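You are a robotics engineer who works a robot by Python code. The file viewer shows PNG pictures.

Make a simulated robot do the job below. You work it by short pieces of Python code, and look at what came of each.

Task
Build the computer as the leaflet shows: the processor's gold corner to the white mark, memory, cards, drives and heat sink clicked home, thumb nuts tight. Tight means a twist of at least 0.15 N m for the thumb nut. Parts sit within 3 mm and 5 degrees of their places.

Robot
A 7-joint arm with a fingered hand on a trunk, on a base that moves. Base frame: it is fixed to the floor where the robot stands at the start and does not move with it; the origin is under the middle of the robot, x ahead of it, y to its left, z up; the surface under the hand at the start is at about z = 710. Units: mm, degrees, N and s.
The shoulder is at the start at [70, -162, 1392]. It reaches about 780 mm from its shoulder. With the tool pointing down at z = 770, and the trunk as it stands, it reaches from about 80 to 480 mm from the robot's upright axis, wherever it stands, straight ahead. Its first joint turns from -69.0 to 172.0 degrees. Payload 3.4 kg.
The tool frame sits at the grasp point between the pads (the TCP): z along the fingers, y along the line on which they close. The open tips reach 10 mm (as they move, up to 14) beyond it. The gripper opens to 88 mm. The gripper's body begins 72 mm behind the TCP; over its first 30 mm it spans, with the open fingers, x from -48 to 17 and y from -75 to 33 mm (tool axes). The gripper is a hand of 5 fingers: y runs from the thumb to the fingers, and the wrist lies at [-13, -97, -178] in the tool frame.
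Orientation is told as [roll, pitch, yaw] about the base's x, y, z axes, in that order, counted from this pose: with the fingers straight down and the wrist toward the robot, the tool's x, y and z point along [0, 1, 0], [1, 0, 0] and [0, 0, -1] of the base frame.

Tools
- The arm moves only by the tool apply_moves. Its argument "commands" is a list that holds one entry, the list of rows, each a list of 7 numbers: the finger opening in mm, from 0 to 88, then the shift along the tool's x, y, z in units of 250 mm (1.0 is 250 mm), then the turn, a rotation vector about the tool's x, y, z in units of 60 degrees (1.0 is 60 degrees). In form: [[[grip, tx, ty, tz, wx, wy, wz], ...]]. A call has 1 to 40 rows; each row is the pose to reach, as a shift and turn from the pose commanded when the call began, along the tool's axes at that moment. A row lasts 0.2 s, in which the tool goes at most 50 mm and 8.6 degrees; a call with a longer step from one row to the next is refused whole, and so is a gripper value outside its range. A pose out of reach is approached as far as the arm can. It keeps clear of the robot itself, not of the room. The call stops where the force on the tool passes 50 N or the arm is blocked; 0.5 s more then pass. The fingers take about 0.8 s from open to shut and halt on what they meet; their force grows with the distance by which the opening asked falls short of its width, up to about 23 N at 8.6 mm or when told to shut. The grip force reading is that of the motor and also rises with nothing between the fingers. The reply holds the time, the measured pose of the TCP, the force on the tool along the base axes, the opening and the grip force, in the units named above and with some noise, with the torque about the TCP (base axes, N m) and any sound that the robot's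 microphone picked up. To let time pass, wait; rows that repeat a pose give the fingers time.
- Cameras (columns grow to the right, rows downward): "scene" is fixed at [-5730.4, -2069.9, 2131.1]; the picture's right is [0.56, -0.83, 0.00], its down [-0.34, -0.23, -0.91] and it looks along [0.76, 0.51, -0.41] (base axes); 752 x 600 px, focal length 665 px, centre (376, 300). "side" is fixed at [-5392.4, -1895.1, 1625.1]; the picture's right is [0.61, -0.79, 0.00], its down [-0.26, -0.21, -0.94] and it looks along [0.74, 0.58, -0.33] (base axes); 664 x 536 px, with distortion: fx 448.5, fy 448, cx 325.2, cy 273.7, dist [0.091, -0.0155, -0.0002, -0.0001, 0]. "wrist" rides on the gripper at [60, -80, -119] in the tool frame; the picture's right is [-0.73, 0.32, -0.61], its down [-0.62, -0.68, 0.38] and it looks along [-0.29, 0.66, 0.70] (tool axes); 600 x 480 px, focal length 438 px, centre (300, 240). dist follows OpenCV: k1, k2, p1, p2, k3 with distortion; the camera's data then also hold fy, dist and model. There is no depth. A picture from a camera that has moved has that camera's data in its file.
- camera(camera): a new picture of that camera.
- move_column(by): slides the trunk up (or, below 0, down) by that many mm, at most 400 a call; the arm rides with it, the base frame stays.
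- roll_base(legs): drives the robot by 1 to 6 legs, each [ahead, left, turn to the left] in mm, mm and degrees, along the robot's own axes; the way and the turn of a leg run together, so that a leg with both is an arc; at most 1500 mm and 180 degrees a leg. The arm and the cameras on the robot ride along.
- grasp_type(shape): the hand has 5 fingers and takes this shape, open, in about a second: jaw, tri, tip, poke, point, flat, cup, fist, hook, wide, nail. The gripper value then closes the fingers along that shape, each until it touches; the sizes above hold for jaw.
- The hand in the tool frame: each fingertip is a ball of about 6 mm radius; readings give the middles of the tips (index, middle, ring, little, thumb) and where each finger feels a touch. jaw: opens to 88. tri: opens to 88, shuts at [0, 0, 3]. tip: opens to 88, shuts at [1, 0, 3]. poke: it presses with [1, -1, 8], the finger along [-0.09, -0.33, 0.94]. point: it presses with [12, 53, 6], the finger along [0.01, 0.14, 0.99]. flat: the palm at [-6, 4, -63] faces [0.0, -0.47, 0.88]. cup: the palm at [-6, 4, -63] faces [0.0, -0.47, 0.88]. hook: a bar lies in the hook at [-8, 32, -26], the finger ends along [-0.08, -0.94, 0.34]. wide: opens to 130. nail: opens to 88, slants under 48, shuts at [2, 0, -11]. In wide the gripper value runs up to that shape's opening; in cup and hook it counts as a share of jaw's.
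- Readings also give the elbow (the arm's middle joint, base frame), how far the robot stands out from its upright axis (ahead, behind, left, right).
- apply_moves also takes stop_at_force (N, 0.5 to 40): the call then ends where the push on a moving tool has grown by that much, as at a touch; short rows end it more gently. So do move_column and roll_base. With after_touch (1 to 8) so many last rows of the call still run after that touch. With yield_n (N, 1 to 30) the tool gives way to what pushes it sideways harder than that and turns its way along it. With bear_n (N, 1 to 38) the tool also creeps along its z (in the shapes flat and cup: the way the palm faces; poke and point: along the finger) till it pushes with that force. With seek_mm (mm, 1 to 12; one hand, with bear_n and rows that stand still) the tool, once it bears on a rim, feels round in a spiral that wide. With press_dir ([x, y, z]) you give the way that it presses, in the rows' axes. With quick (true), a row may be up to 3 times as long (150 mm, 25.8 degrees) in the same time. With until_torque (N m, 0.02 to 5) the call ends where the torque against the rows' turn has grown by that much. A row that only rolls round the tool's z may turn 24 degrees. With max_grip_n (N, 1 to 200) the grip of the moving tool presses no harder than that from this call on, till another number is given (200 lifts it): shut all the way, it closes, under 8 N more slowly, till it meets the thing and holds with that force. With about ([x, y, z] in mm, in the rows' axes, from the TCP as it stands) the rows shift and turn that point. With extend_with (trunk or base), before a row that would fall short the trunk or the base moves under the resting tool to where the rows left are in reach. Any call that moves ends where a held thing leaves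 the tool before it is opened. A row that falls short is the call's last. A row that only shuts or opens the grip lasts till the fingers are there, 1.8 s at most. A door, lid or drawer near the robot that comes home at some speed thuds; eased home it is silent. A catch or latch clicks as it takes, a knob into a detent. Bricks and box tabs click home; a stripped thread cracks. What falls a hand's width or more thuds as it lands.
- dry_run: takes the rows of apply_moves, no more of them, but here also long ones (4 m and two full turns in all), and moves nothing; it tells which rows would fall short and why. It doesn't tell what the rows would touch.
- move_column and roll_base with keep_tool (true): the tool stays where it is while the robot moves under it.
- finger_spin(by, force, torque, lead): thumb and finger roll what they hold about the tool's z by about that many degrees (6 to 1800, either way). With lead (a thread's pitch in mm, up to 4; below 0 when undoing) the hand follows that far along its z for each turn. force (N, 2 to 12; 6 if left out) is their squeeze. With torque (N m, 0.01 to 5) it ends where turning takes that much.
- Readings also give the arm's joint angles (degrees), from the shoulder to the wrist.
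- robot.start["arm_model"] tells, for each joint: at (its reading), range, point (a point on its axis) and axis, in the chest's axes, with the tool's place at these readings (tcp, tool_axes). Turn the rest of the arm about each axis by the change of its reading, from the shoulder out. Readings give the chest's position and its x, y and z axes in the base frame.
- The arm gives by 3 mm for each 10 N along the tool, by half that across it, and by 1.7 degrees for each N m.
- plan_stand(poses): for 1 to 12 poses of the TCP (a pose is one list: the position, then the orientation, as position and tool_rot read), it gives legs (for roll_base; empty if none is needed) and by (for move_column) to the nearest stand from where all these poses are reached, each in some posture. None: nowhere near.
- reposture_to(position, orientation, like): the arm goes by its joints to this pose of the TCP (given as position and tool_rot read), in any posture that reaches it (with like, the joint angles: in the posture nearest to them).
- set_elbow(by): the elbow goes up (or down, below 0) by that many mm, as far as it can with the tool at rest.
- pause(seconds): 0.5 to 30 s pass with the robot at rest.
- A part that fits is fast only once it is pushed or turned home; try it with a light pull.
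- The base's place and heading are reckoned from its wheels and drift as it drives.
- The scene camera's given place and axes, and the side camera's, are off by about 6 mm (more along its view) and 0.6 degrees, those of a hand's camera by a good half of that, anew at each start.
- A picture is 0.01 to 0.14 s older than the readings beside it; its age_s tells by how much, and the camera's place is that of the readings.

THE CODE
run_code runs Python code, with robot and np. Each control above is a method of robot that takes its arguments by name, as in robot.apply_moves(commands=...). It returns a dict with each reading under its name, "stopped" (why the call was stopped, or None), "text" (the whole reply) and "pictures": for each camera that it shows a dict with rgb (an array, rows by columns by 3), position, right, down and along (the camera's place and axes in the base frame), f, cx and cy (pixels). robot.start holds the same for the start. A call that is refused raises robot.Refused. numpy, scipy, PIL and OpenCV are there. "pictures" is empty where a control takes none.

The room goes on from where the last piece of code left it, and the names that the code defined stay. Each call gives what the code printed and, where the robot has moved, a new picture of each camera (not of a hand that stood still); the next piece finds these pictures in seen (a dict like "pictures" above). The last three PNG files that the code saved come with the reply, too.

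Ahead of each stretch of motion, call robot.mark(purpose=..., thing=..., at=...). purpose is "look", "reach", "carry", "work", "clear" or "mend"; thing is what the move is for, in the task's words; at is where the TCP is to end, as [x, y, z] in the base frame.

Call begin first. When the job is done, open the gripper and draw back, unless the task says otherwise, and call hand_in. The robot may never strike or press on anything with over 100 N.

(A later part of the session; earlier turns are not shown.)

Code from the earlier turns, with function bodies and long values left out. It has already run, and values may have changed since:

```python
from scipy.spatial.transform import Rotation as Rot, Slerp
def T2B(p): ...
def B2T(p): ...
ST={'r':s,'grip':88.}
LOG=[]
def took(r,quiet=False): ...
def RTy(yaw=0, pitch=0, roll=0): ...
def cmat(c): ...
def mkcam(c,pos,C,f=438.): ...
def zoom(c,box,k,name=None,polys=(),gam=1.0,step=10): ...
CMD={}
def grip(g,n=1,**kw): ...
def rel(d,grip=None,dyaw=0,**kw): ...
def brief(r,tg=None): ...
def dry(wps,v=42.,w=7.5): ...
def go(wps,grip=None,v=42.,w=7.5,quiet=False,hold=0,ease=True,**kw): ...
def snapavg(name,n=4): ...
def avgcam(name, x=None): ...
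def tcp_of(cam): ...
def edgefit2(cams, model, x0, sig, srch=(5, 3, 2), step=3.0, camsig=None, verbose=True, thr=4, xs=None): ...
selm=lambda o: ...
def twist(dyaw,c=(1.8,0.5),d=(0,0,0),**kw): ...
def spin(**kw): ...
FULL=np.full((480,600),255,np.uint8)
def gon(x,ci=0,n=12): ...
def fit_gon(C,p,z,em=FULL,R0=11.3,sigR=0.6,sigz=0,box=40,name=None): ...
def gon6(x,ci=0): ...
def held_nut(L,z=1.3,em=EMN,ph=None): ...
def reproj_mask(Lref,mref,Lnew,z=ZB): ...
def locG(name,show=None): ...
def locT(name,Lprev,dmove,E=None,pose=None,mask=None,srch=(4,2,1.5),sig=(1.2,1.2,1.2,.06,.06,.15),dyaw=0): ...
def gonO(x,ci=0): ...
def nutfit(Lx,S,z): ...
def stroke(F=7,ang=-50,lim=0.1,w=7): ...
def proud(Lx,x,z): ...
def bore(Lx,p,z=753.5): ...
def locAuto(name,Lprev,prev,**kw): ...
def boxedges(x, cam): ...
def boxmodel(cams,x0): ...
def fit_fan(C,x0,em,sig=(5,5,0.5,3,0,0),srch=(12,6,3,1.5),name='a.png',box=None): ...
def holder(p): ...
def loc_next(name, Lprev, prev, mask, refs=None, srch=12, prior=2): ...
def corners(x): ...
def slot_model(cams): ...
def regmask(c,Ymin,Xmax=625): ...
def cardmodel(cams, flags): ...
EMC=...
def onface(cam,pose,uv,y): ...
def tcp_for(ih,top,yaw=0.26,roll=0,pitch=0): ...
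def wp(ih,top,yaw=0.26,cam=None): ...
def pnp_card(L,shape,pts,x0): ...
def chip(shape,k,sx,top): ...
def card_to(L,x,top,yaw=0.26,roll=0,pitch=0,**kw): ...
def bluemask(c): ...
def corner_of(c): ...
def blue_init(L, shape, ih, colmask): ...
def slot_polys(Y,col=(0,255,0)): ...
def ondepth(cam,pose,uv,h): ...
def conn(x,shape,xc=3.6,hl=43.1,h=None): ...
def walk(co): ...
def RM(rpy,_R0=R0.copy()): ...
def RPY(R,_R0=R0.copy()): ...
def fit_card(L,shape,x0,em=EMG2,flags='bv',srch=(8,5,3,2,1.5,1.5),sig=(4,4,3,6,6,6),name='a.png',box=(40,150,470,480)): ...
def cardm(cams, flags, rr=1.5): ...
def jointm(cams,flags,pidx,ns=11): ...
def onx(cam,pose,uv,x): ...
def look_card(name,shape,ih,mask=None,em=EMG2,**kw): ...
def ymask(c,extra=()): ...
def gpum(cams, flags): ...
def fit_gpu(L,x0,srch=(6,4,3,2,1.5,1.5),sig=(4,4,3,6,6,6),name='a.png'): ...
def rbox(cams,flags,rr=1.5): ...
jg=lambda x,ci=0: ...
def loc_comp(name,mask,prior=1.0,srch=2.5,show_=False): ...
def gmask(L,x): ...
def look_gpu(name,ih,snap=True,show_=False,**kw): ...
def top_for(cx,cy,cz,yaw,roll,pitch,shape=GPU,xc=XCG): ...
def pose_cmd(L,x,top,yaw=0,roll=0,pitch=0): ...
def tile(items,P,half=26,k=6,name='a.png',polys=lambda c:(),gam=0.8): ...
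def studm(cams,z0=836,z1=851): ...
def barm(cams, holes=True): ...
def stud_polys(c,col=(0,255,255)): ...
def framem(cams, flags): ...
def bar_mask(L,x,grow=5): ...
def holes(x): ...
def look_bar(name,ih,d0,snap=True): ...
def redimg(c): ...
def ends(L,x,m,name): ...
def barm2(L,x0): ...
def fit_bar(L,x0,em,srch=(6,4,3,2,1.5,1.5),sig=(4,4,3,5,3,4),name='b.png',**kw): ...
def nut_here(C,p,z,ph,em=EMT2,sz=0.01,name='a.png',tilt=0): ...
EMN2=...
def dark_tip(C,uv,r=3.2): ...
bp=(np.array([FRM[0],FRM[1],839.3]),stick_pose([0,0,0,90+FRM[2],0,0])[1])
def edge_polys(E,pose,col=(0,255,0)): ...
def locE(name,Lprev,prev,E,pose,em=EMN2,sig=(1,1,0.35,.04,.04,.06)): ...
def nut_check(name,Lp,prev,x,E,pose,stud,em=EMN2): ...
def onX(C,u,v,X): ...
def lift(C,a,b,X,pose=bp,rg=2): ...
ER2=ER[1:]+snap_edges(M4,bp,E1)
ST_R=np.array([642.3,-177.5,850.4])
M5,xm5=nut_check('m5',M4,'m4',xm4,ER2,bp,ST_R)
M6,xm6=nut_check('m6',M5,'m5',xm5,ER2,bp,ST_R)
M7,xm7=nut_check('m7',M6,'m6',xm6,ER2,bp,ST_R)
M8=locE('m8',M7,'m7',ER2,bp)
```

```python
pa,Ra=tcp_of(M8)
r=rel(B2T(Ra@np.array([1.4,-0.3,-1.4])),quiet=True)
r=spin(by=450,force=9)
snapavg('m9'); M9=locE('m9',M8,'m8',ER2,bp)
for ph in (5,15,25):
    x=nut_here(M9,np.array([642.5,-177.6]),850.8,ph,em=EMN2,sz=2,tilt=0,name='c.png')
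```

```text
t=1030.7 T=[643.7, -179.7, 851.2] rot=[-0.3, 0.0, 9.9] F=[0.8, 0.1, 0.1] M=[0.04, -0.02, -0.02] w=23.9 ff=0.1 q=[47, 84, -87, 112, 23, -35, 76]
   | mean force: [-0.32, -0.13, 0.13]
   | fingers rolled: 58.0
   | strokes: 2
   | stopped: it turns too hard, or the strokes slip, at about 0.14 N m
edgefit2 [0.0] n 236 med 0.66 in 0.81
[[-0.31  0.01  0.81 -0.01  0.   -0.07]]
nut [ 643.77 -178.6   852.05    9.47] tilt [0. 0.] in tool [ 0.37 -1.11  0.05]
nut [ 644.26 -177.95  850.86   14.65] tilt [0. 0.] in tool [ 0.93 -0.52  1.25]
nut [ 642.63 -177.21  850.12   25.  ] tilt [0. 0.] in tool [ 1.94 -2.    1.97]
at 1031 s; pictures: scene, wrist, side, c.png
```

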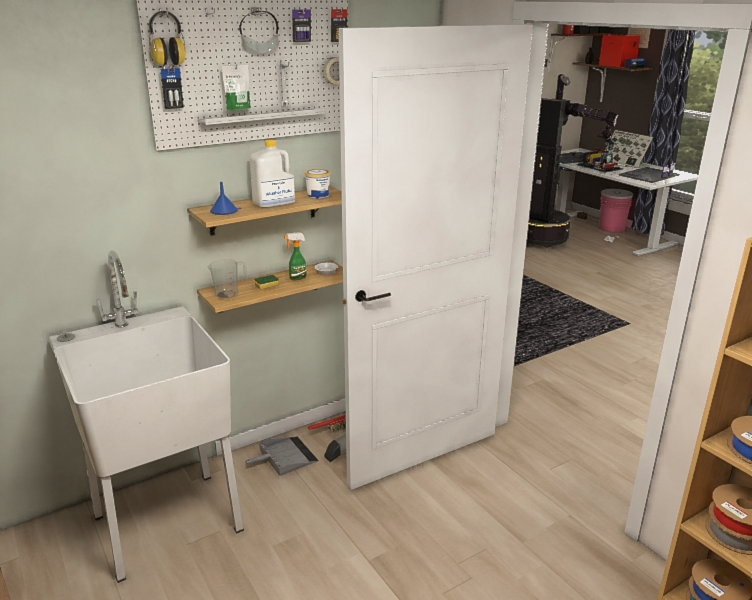

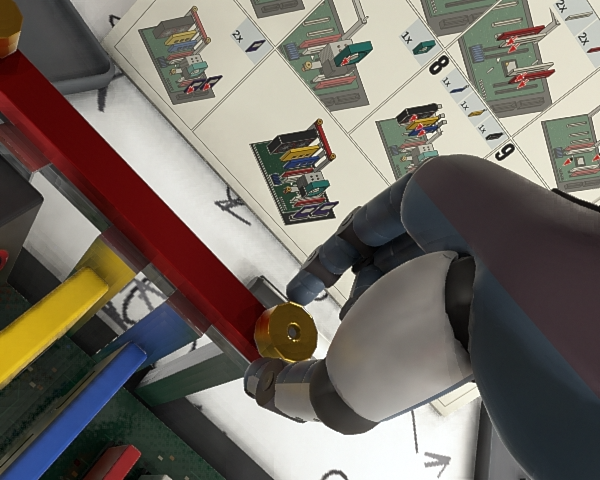

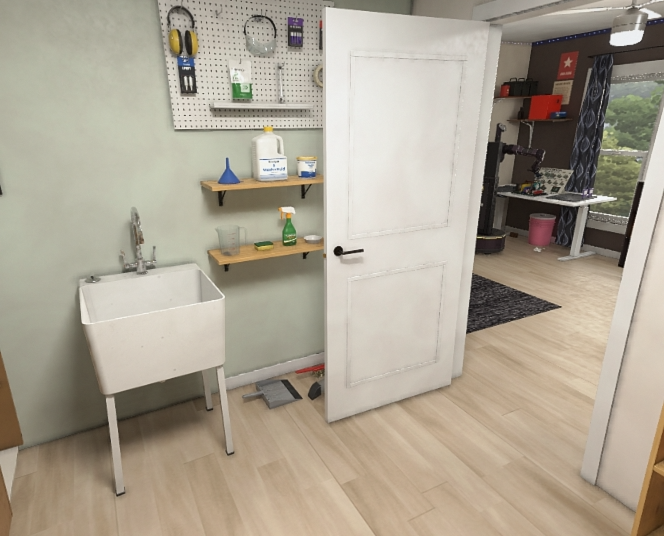

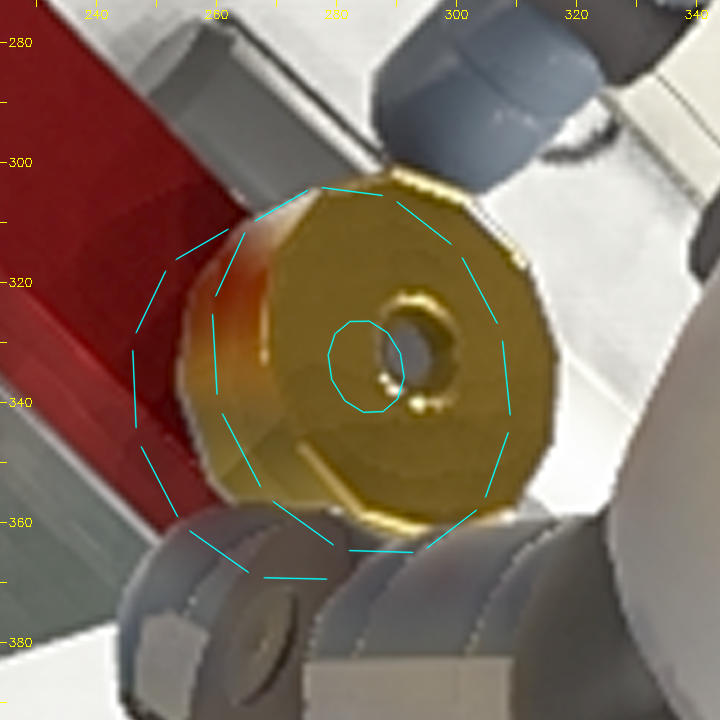

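```python
def locE2(name,Lprev,prev,E,pose,em=EMN2,sig=(1,1,1,.04,.04,.06),srch=(8,4,2,1.5),dp=(0,0,0)):
    a,b=avgcam(prev),avgcam(name); C=mkcam(b,b['position']+Lprev['position']-a['position']+T2B(dp),cmat(Lprev)@cmat(a).T@cmat(b)); C['emask']=em
    S=np.array([p for p,_ in edge_polys(E,pose)]); edgefit2([C],lambda x,ci:S,[0.],[0],srch=srch,step=1.5,camsig=sig); return edgefit2.cams[0]
M9=locE2('m9',M8,'m8',ER2,bp)
for ph in (5,15,25):
    x=nut_here(M9,np.array([642.5,-177.6]),851.2,ph,em=EMN2,sz=2,tilt=0,name='c.png')
zoom(M9,(40,150,330,420),4,'a.png',gam=0.7,polys=edge_polys(ER2,bp));
```

```text
edgefit2 [0.0] n 486 med 0.25 in 0.94
[[-1.66  0.46 -0.82 -0.01  0.02  0.01]]
nut [ 641.82 -177.23  852.31    9.7 ] tilt [0. 0.] in tool [ 1.26 -1.59 -1.86]
nut [ 641.87 -177.23  852.26   12.56] tilt [0. 0.] in tool [ 1.25 -1.54 -1.82]
nut [ 641.54 -177.05  852.74   23.72] tilt [0. 0.] in tool [ 1.49 -1.83 -2.29]
at 1031 s; pictures: c.png, a.png
```

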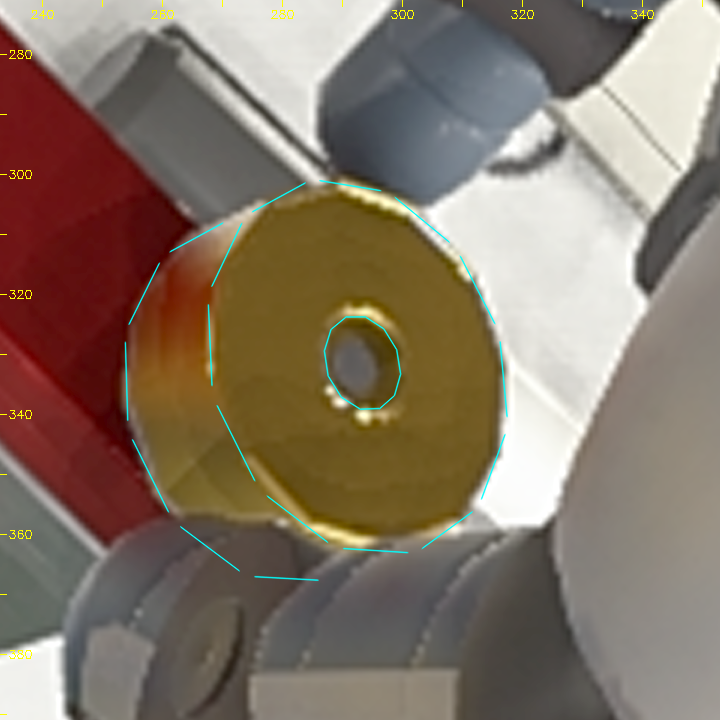

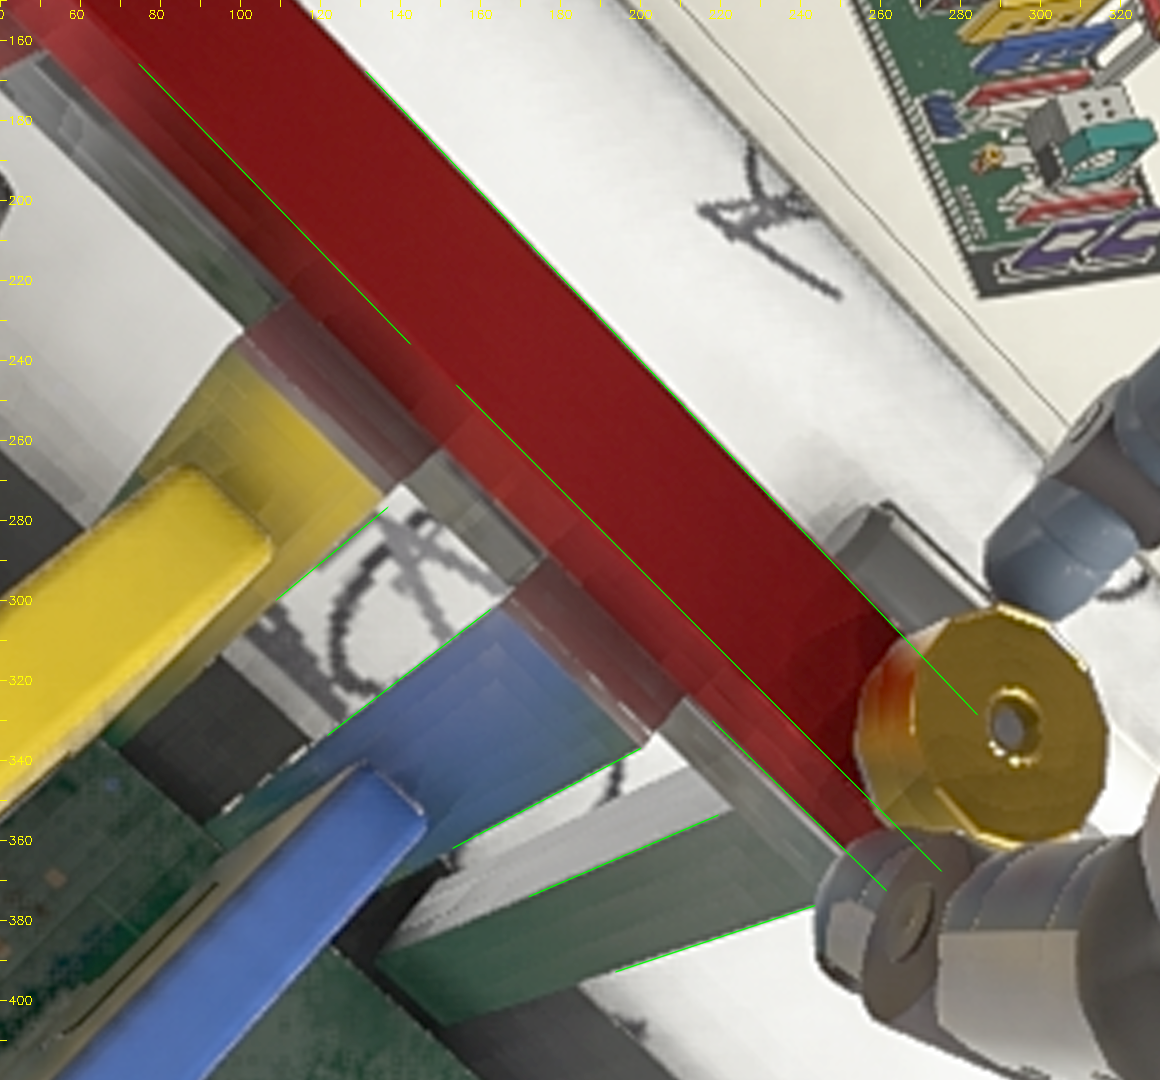

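```python
r=spin(by=300,force=11)
snapavg('m10'); M10=locE2('m10',M9,'m9',ER2,bp)
for ph in (5,15,25):
    x=nut_here(M10,np.array([642.3,-177.5]),851.2,ph,em=EMN2,sz=0.5,tilt=0,name='c.png')
```

```text
t=1045.4 T=[643.3, -179.5, 851.2] rot=[0.0, 0.0, 9.8] F=[-0.1, -0.4, 0.0] M=[-0.0, -0.02, -0.02] w=24.0 ff=0.0 q=[47, 84, -87, 112, 23, -35, 76]
   | mean force: [0.13, 0.54, 0.22]
   | fingers rolled: 200.0
   | strokes: 6
   | stopped: it turns too hard, or the strokes slip, at about 0.11 N m
edgefit2 [0.0] n 484 med 0.24 in 0.93
[[ 0.61 -0.07  0.28 -0.01  0.01  0.  ]]
nut [ 642.41 -177.41  851.54    9.5 ] tilt [0. 0.] in tool [ 0.66 -0.66 -0.9 ]
nut [ 642.41 -177.43  851.54   11.86] tilt [0. 0.] in tool [ 0.65 -0.65 -0.9 ]
nut [ 642.37 -177.42  851.56   26.09] tilt [0. 0.] in tool [ 0.66 -0.69 -0.92]
at 1045 s; pictures: scene, wrist, side, c.png
```

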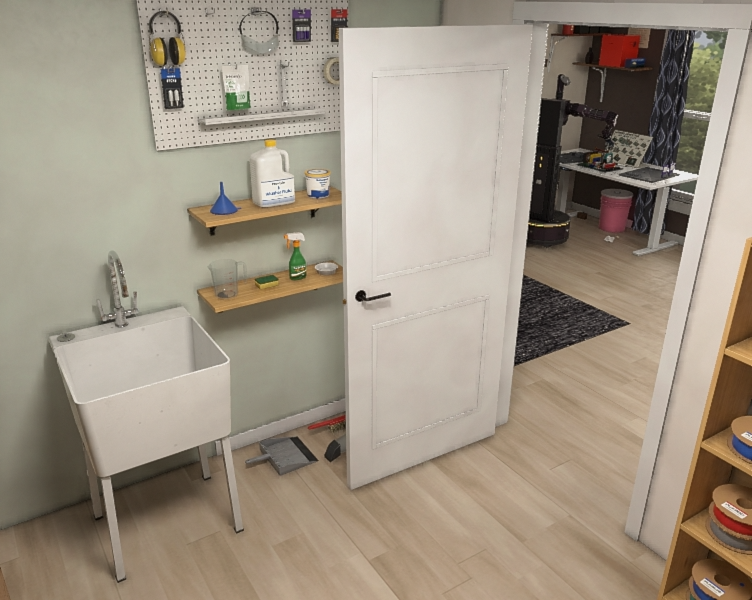

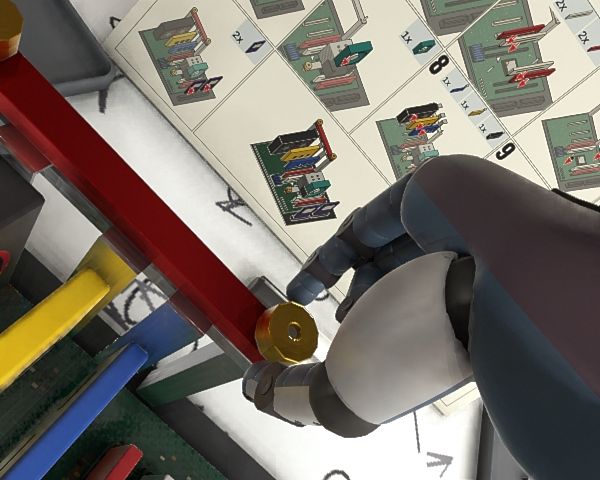

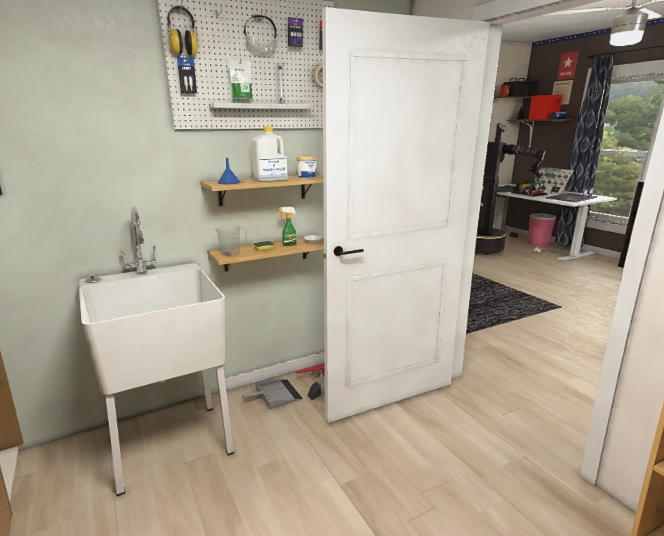

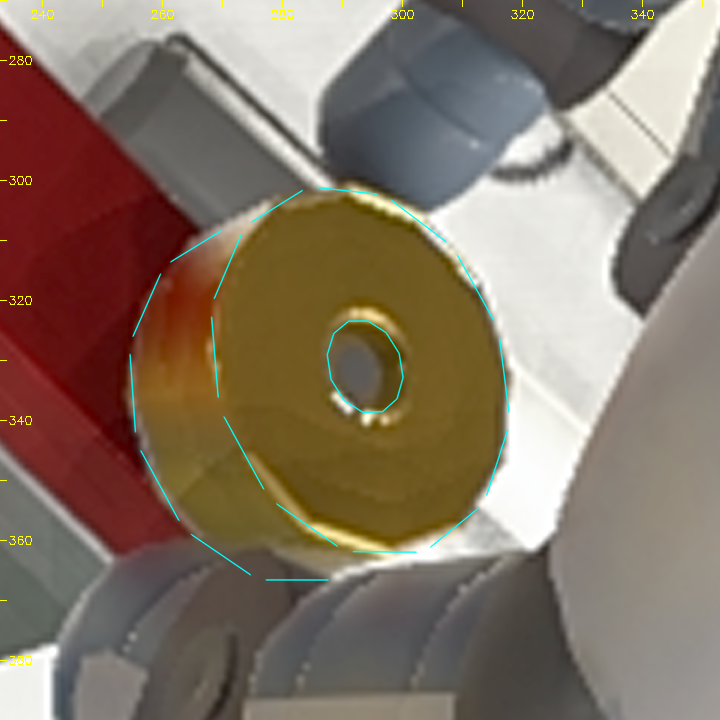

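```python
r=twist(16,c=(0.65,-0.65),d=(0,0,-0.6),grip=28,w=7,hold=1)
snapavg('m11'); M11=locE2('m11',M10,'m10',ER2,bp)
x=nut_here(M11,np.array([642.4,-177.5]),851.4,11,em=EMN2,sz=0.5,tilt=0,name='c.png')
pa,Ra=tcp_of(M11); ni=Ra.T@(T2B(x[:3])-pa)
if abs(ni[0]-0.6)<1.3 and abs(ni[1]+0.7)<2:
    r=grip(0,max_grip_n=20)
    r=twist(-56,c=(ni[0],ni[1]),w=4,ease=False,until_torque=0.2); print(np.array(r['fingertips'])[[0,4]].tolist())
    snapavg('m12'); M12=locE2('m12',M11,'m11',ER2,bp)
    for ph in (5,15,25):
        x=nut_here(M12,np.array([642.4,-177.5]),851.2,ph,em=EMN2,sz=0.3,tilt=0,name='b.png')
```

```text
t=1046.7 T=[644.1, -177.4, 850.5] rot=[0.2, 0.0, 25.7] F=[-0.5, -0.0, 0.1] M=[0.01, -0.02, 0.04] w=28.6 ff=0.2 q=[50, 85, -90, 107, 39, -21, 48] err=[0.7, 1.9, -0.1]
edgefit2 [0.0] n 481 med 0.25 in 0.91
[[-0.04  0.04 -0.7   0.    0.01 -0.04]]
nut [ 642.25 -177.41  851.59   11.8 ] tilt [0. 0.] in tool [ 0.29 -1.93 -2.96]
t=1048.2 T=[642.6, -177.6, 850.1] rot=[0.2, 0.0, 25.7] F=[0.6, 0.1, -0.3] M=[0.02, -0.02, -0.01] w=12.3 ff=20.0 q=[50, 85, -90, 107, 38, -21, 48]
   | mean force: [0.27, -0.13, 0.09]
   | touch: [[1.1, 9.5, 3.2], -, -, -, [0.5, -11.0, 2.5]]
t=1051.1 T=[648.6, -176.1, 848.8] rot=[0.5, -0.6, 0.2] F=[9.3, 5.4, -1.7] M=[0.04, 0.02, 0.02] w=7.8 ff=20.2 q=[44, 82, -84, 113, 20, -44, 86] err=[0.0, 0.0, 0.0]
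   | touch: [[1.6, 6.1, 1.0], -, -, -, -]
   | stopped in row 9: the held thing left the tool; the commanded pose is now the measured one
[[1.0, 6.4, 2.0], [8.8, 8.2, -4.9]]
edgefit2 [0.0] n 477 med 0.04 in 0.97
[[ 0.86  0.34  1.73  0.    0.   -0.04]]
nut [ 642.27 -177.55  851.18    4.99] tilt [0. 0.] in tool [-2.82 -6.93 -2.77]
nut [ 642.18 -177.5   851.17   10.79] tilt [0. 0.] in tool [-2.76 -7.01 -2.76]
nut [ 642.29 -177.57  851.2    30.06] tilt [0. 0.] in tool [-2.83 -6.91 -2.79]
at 1051 s; pictures: scene, wrist, side, c.png, b.png
```

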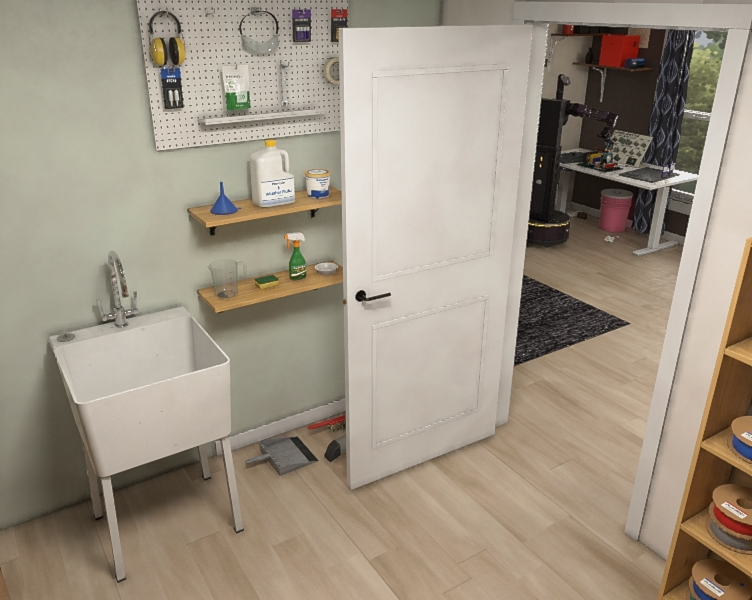

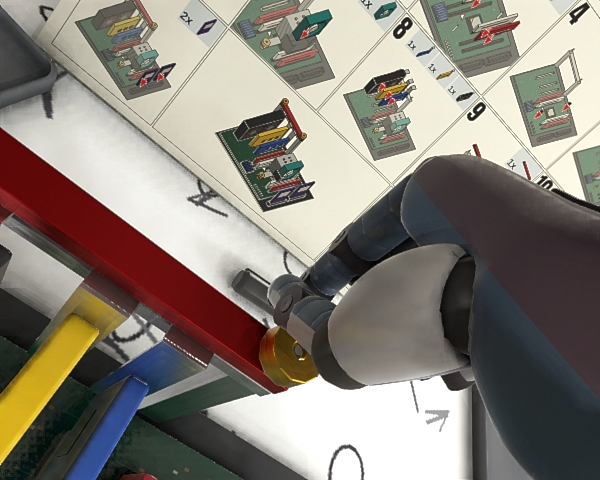

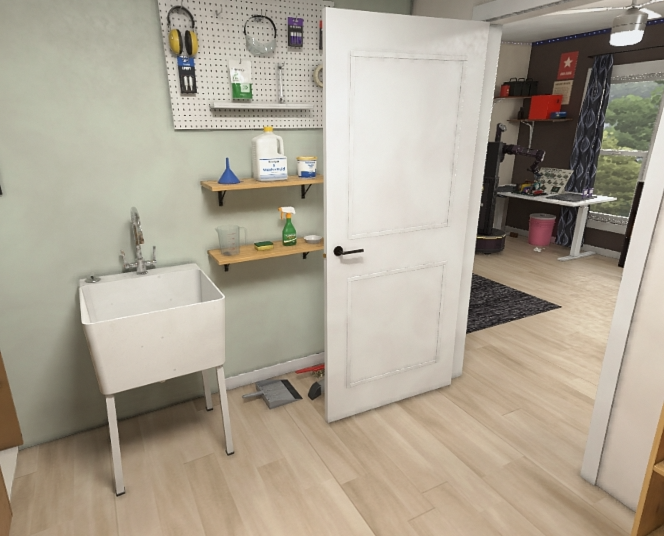

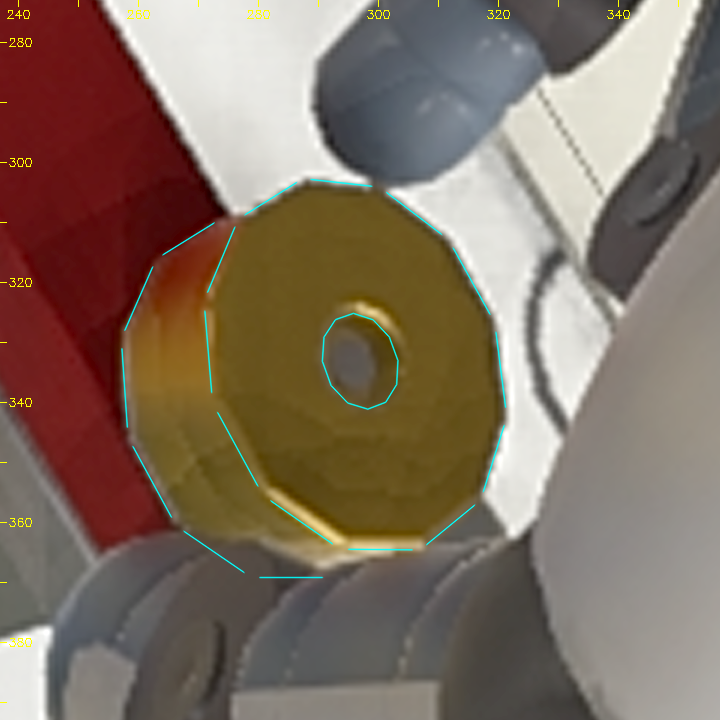

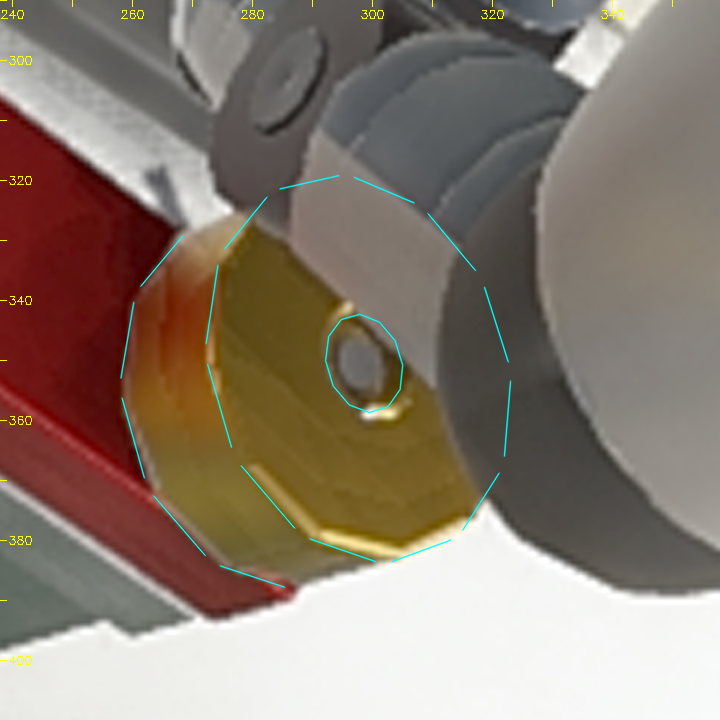

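```python
robot.mark(purpose='mend',thing='thumb nut',at=[float(v) for v in CMD['p']+T2B([0,0,22])])
pc=CMD['p'].copy(); Rc=CMD['R'].copy()
r=go([(pc+T2B([5,2,3]),Rc,0),(pc+T2B([4,1,14]),Rc,2),(T2B([641.5,-176,873]),RTy(8),30)],v=7,max_grip_n=200)
r=robot.grasp_type(shape='tri'); took(r,True); ST['grip']=88.; brief(r); print(r['fingertips'])
import collections
acc=collections.defaultdict(list)
for e in LOG:
    if e.get('shape')=='tri' and 'fingertips' in e and e['finger_force']<1: acc[int(e['width']//6)*6].append(np.r_[e['width'],np.array(e['fingertips']).ravel()])
for k in sorted(acc): m=np.mean(acc[k],0); print(len(acc[k]),m[0].round(1),m[1:].reshape(5,3).round(1).tolist())
snapavg('m13'); M13=locE2('m13',M12,'m12',ER2,bp,em=EMC)
for ph in (5,15,25):
    x=nut_here(M13,np.array([642.4,-177.5]),851.2,ph,em=FULL,sz=0.3,tilt=0,name='b.png')
```

```text
t=1053.1 T=[638.7, -175.2, 874.0] rot=[-0.3, -0.1, 8.2] F=[-0.1, 0.6, 0.2] M=[-0.04, 0.01, 0.0] w=28.2 ff=0.0 q=[46, 87, -83, 116, 26, -39, 75] err=[-2.8, 0.8, 1.0]
t=1054.0 T=[638.6, -175.4, 873.7] rot=[-0.3, -0.1, 8.3] F=[0.3, -0.3, -0.3] M=[0.01, -0.02, -0.02] w=84.5 ff=0.1 q=[46, 87, -83, 116, 26, -39, 75]
[[7.0, 48.8, 2.5], [-8.3, 44.2, 4.7], [-20.7, -5.7, -46.1], [-30.7, -7.4, -52.3], [0.5, -50.2, 1.5]]
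5 9.3 [[7.5, 10.0, 3.0], [-7.5, 10.9, 2.8], [-21.1, -4.7, -52.4], [-30.8, -4.9, -57.4], [0.2, -9.5, 2.1]]
5 16.7 [[7.1, 13.7, 3.4], [-7.1, 14.5, 2.9], [-21.1, -5.8, -47.3], [-30.3, -6.9, -52.3], [0.4, -14.3, 2.1]]
11 22.4 [[7.5, 17.7, 3.0], [-7.8, 17.8, 3.1], [-20.9, -5.7, -47.0], [-30.8, -7.0, -52.9], [0.2, -18.6, 2.8]]
8 26.0 [[7.6, 18.8, 3.4], [-7.2, 18.9, 3.3], [-21.0, -6.2, -47.7], [-30.8, -6.7, -53.0], [-0.0, -20.0, 2.0]]
6 33.2 [[7.1, 22.4, 3.3], [-7.9, 22.2, 2.8], [-21.6, -6.1, -47.3], [-30.3, -7.3, -52.5], [0.3, -23.0, 2.6]]
3 38.5 [[7.5, 24.8, 3.0], [-7.0, 25.1, 3.4], [-21.4, -6.2, -47.5], [-31.2, -6.3, -52.7], [-0.1, -26.9, 2.7]]
9 45.5 [[7.2, 28.8, 3.4], [-7.5, 28.7, 2.7], [-21.1, -6.1, -47.4], [-30.7, -7.0, -52.6], [0.0, -29.6, 2.2]]
2 51.4 [[7.6, 31.4, 3.4], [-7.4, 31.2, 3.6], [-21.5, -5.6, -47.9], [-31.4, -5.8, -52.4], [0.0, -31.8, 2.0]]
6 57.3 [[7.4, 34.1, 3.0], [-7.6, 34.8, 3.2], [-21.2, -6.3, -46.2], [-30.2, -6.9, -52.0], [-0.1, -35.1, 2.7]]
7 63.0 [[8.7, 37.8, 3.4], [-7.4, 37.7, 3.3], [-21.1, -6.4, -46.7], [-30.1, -6.6, -52.3], [0.3, -37.9, 3.3]]
2 80.8 [[7.4, 50.2, 2.3], [-6.2, 47.0, 3.2], [-21.1, -5.5, -46.4], [-29.9, -7.3, -52.5], [-0.5, -50.5, 0.5]]
4 85.5 [[7.2, 48.3, 2.6], [-7.6, 47.0, 3.7], [-21.0, -5.6, -45.7], [-30.8, -7.1, -50.8], [0.4, -49.8, 1.3]]
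edgefit2 [0.0] n 441 med 0.23 in 0.96
[[-0.42 -1.15 -1.01 -0.01  0.01 -0.03]]
nut [ 642.53 -177.51  851.37    4.81] tilt [0. 0.] in tool [-1.89  3.66 21.64]
nut [ 642.56 -177.49  851.4     8.89] tilt [0. 0.] in tool [-1.87  3.69 21.61]
nut [ 642.53 -177.53  851.35   31.95] tilt [0. 0.] in tool [-1.91  3.66 21.66]
at 1054 s; pictures: scene, wrist, side, b.png
```

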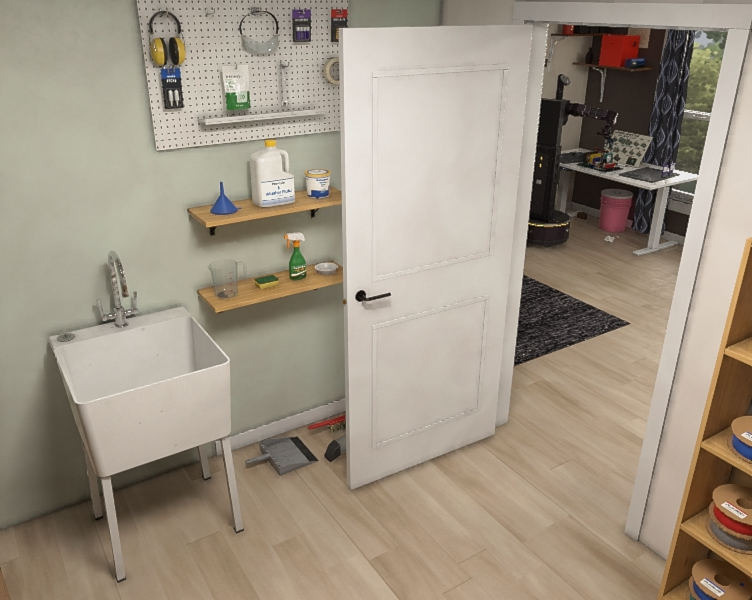

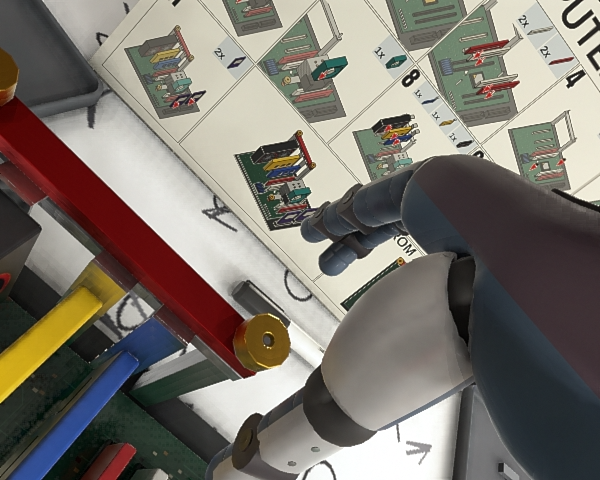

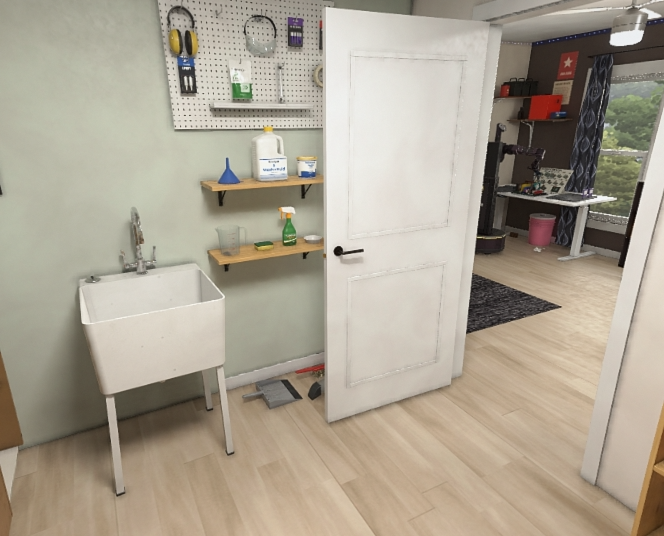

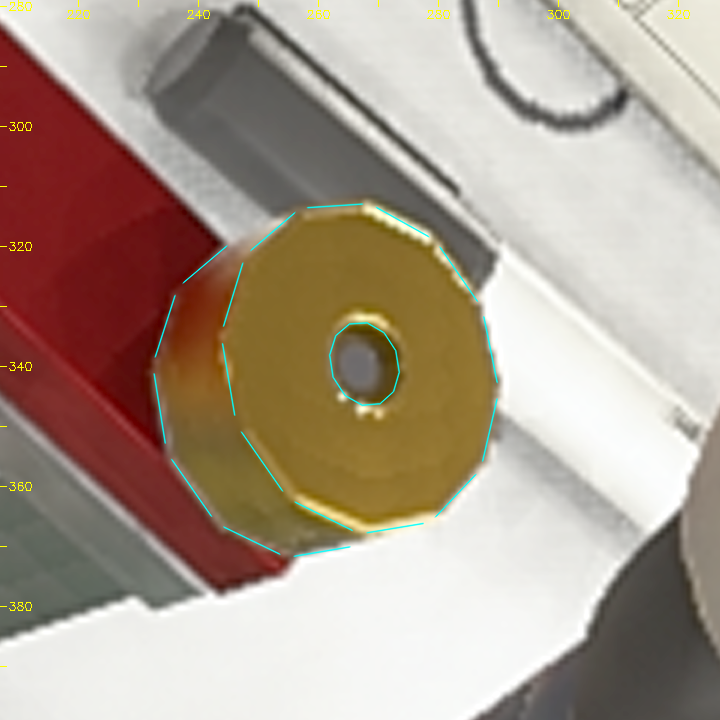

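```python
nutR=np.array([642.53,-177.51,851.35])
pa,Ra=tcp_of(M13); R_=RTy(19.5); p=T2B(nutR)-R_@np.array([0.0,0.0,-1.5])
robot.mark(purpose='work',thing='thumb nut',at=[float(v) for v in p])
Rt=R_@Ra.T@CMD['R']; pt=CMD['p']+p-pa
r=go([(pt+[0,0,14],Rt,36),(pt,Rt,31)],v=6,w=5,hold=1,stop_at_force=4)
snapavg('m14'); M14=locE2('m14',M13,'m13',ER2,bp,em=EMC)
x=nut_here(M14,nutR[:2],851.35,5,em=EMN2,sz=0.3,tilt=0,name='b.png')
```

```text
t=1056.0 T=[642.1, -179.4, 850.4] rot=[-0.0, 0.3, 19.6] F=[0.6, 0.5, 0.1] M=[0.02, 0.04, 0.01] w=31.1 ff=0.0 q=[45, 85, -85, 109, 31, -26, 60] err=[-3.3, -1.9, 0.5]
edgefit2 [0.0] n 484 med 0.25 in 0.95
[[ 0.02  0.98  0.05 -0.01  0.    0.03]]
nut [ 642.26 -177.41  851.47    5.19] tilt [0. 0.] in tool [ 0.74  0.01 -1.57]
at 1056 s; pictures: scene, wrist, side, b.png
```

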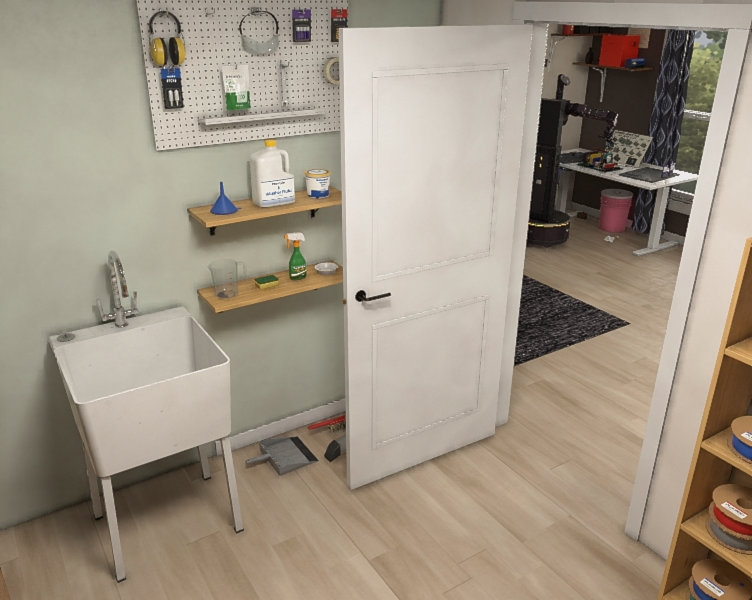

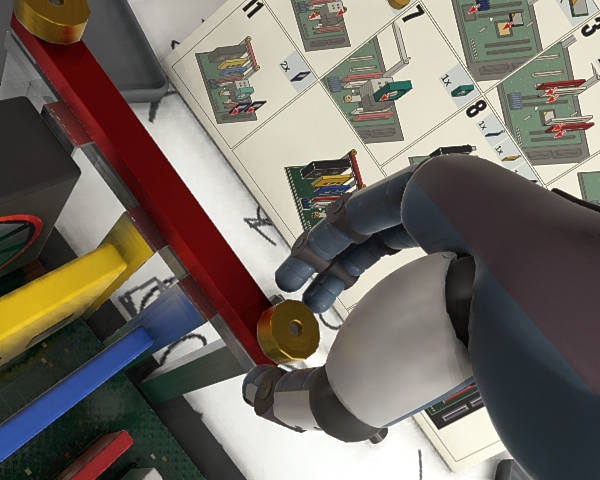

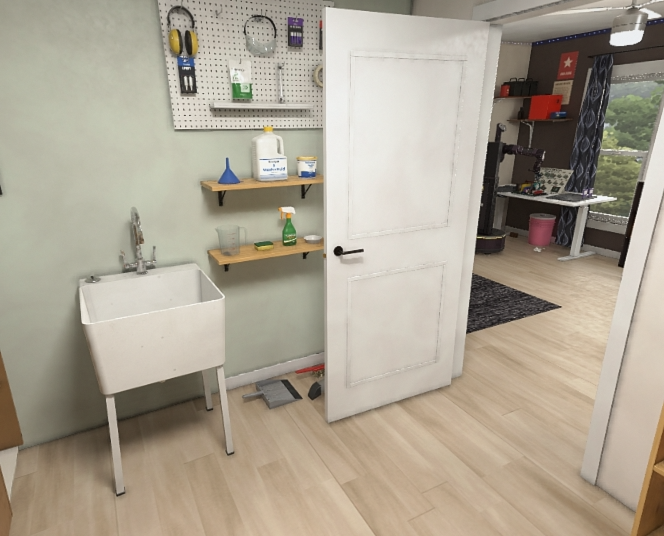

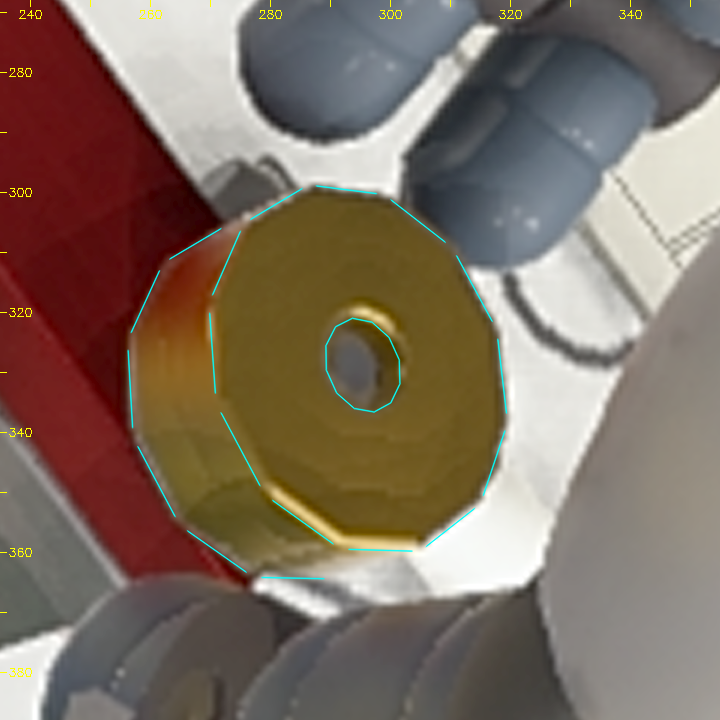

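```python
r=grip(0,max_grip_n=16); print(np.array(r['fingertips'])[[0,1,4]].tolist())
r=twist(-22,c=(0.4,0.0),w=3.5,ease=False,until_torque=0.2); print(np.array(r['fingertips'])[[0,1,4]].tolist())
snapavg('m15'); M15=locE2('m15',M14,'m14',ER2,bp,em=EMC)
for ph in (5,15,25):
    x=nut_here(M15,nutR[:2],851.35,ph,em=EMN2,sz=0.3,tilt=0,name='b.png')
```

```text
t=1057.0 T=[642.3, -179.5, 850.4] rot=[-0.1, 0.3, 19.6] F=[-1.0, -0.3, 1.0] M=[-0.01, -0.01, 0.03] w=15.8 ff=11.1 q=[45, 85, -85, 109, 31, -26, 60]
   | mean force: [0.23, -0.34, 0.03]
   | touch: [[5.4, 9.9, 3.5], [-4.4, 9.6, 2.9], -, -, [0.1, -10.1, 3.3]]
[[7.3, 13.3, 2.5], [-7.2, 13.4, 2.7], [-0.4, -14.5, 2.1]]
t=1059.0 T=[642.3, -177.4, 850.9] rot=[0.0, 0.3, -2.3] F=[0.5, 1.9, 0.2] M=[0.0, -0.01, 0.06] w=13.0 ff=16.0 q=[42, 82, -81, 114, 21, -47, 87] err=[-3.0, 0.1, 1.0]
   | touch: [[5.9, 6.8, 3.5], [-5.8, 10.0, 3.1], -, -, [1.9, -10.0, 1.5]]
[[8.3, 10.8, 2.1], [-7.2, 13.4, 2.7], [3.1, -13.7, 2.8]]
edgefit2 [0.0] n 464 med 0.25 in 0.95
[[ 0.24 -0.88 -0.48 -0.01 -0.01  0.09]]
nut [ 642.43 -177.29  851.34    4.79] tilt [0. 0.] in tool [-0.21 -0.26 -1.56]
nut [ 642.33 -177.21  851.37    9.2 ] tilt [0. 0.] in tool [-0.13 -0.36 -1.59]
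nut [ 642.34 -177.27  851.38   32.24] tilt [0. 0.] in tool [-0.19 -0.35 -1.6 ]
at 1059 s; pictures: scene, wrist, side, b.png
```

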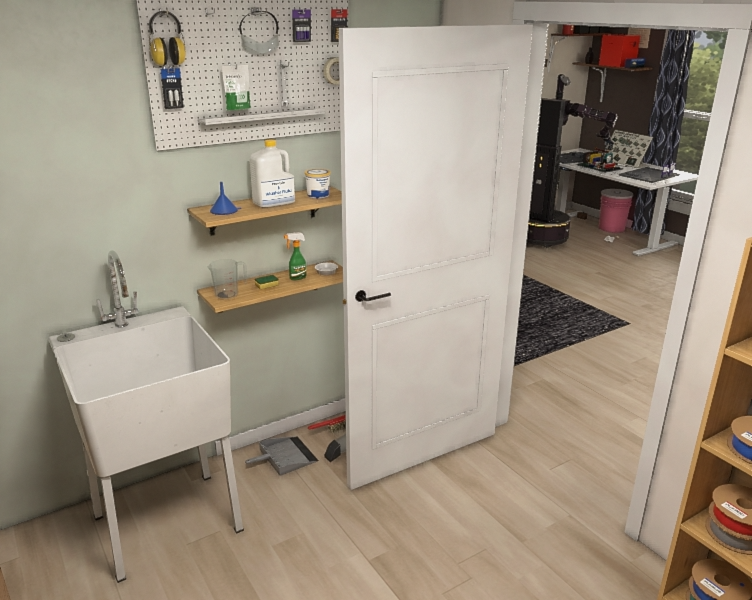

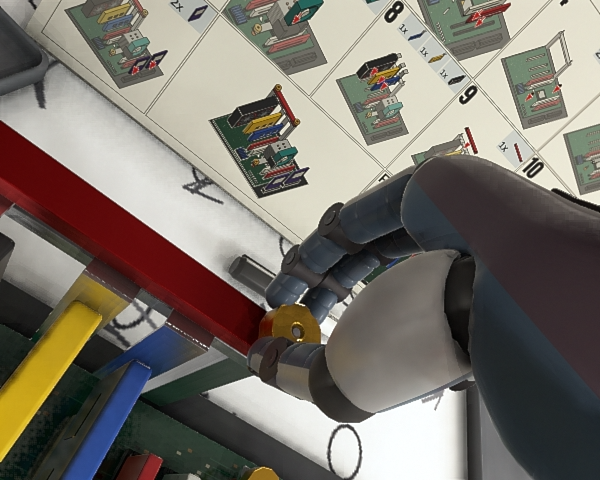

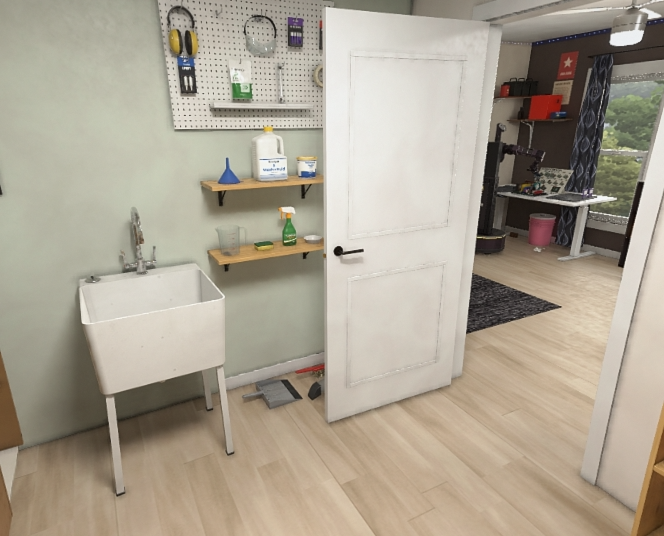

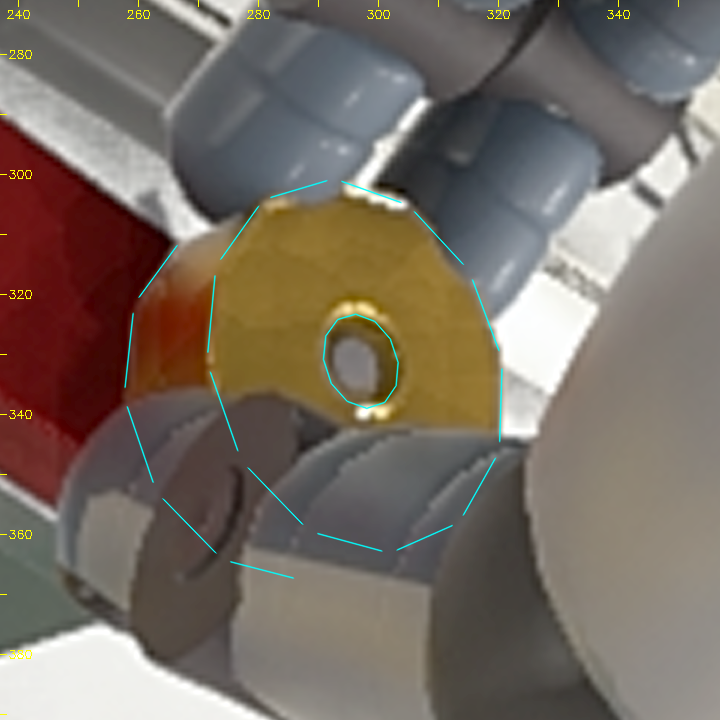

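```python
dry([(CMD['p'],Rot.from_euler('z',-30,degrees=True).as_matrix()@CMD['R'])])
r=twist(-26,c=(0.4,0.0),d=B2T(CMD['R']@[-1.2,0,0]),w=3.5,ease=False,until_torque=0.15); print(np.array(r['fingertips'])[[0,1,4]].tolist())
snapavg('m16'); M16=locE2('m16',M15,'m15',ER2,bp,em=EMC)
for ph in (5,15,25):
    x=nut_here(M16,nutR[:2],851.35,ph,em=EMN2,sz=0.3,tilt=0,name='b.png')
```

```text
every row is in reach

t=1061.7 T=[642.3, -177.3, 850.9] rot=[-0.0, 0.1, -28.2] F=[1.2, 4.9, 0.7] M=[0.01, 0.0, 0.15] w=14.2 ff=15.8 q=[41, 76, -77, 116, 23, -70, 107] err=[-2.7, 1.4, 1.1]
   | touch: [[4.8, 7.7, 2.2], [-7.3, 11.3, 3.7], -, -, [-0.4, -10.1, 2.3]]
[[8.3, 10.0, 2.1], [-8.7, 14.8, 3.2], [-0.3, -13.2, 1.6]]
edgefit2 [0.0] n 465 med 0.27 in 0.82
[[-1.07 -1.03 -0.45 -0.03 -0.01  0.2 ]]
nut [ 642.23 -178.09  851.33    1.74] tilt [0. 0.] in tool [-0.04  0.37 -1.56]
nut [ 642.23 -178.12  851.36   10.81] tilt [0. 0.] in tool [-0.06  0.38 -1.59]
nut [ 642.27 -178.11  851.34   27.96] tilt [0. 0.] in tool [-0.03  0.42 -1.56]
at 1062 s; pictures: scene, wrist, side, b.png
```

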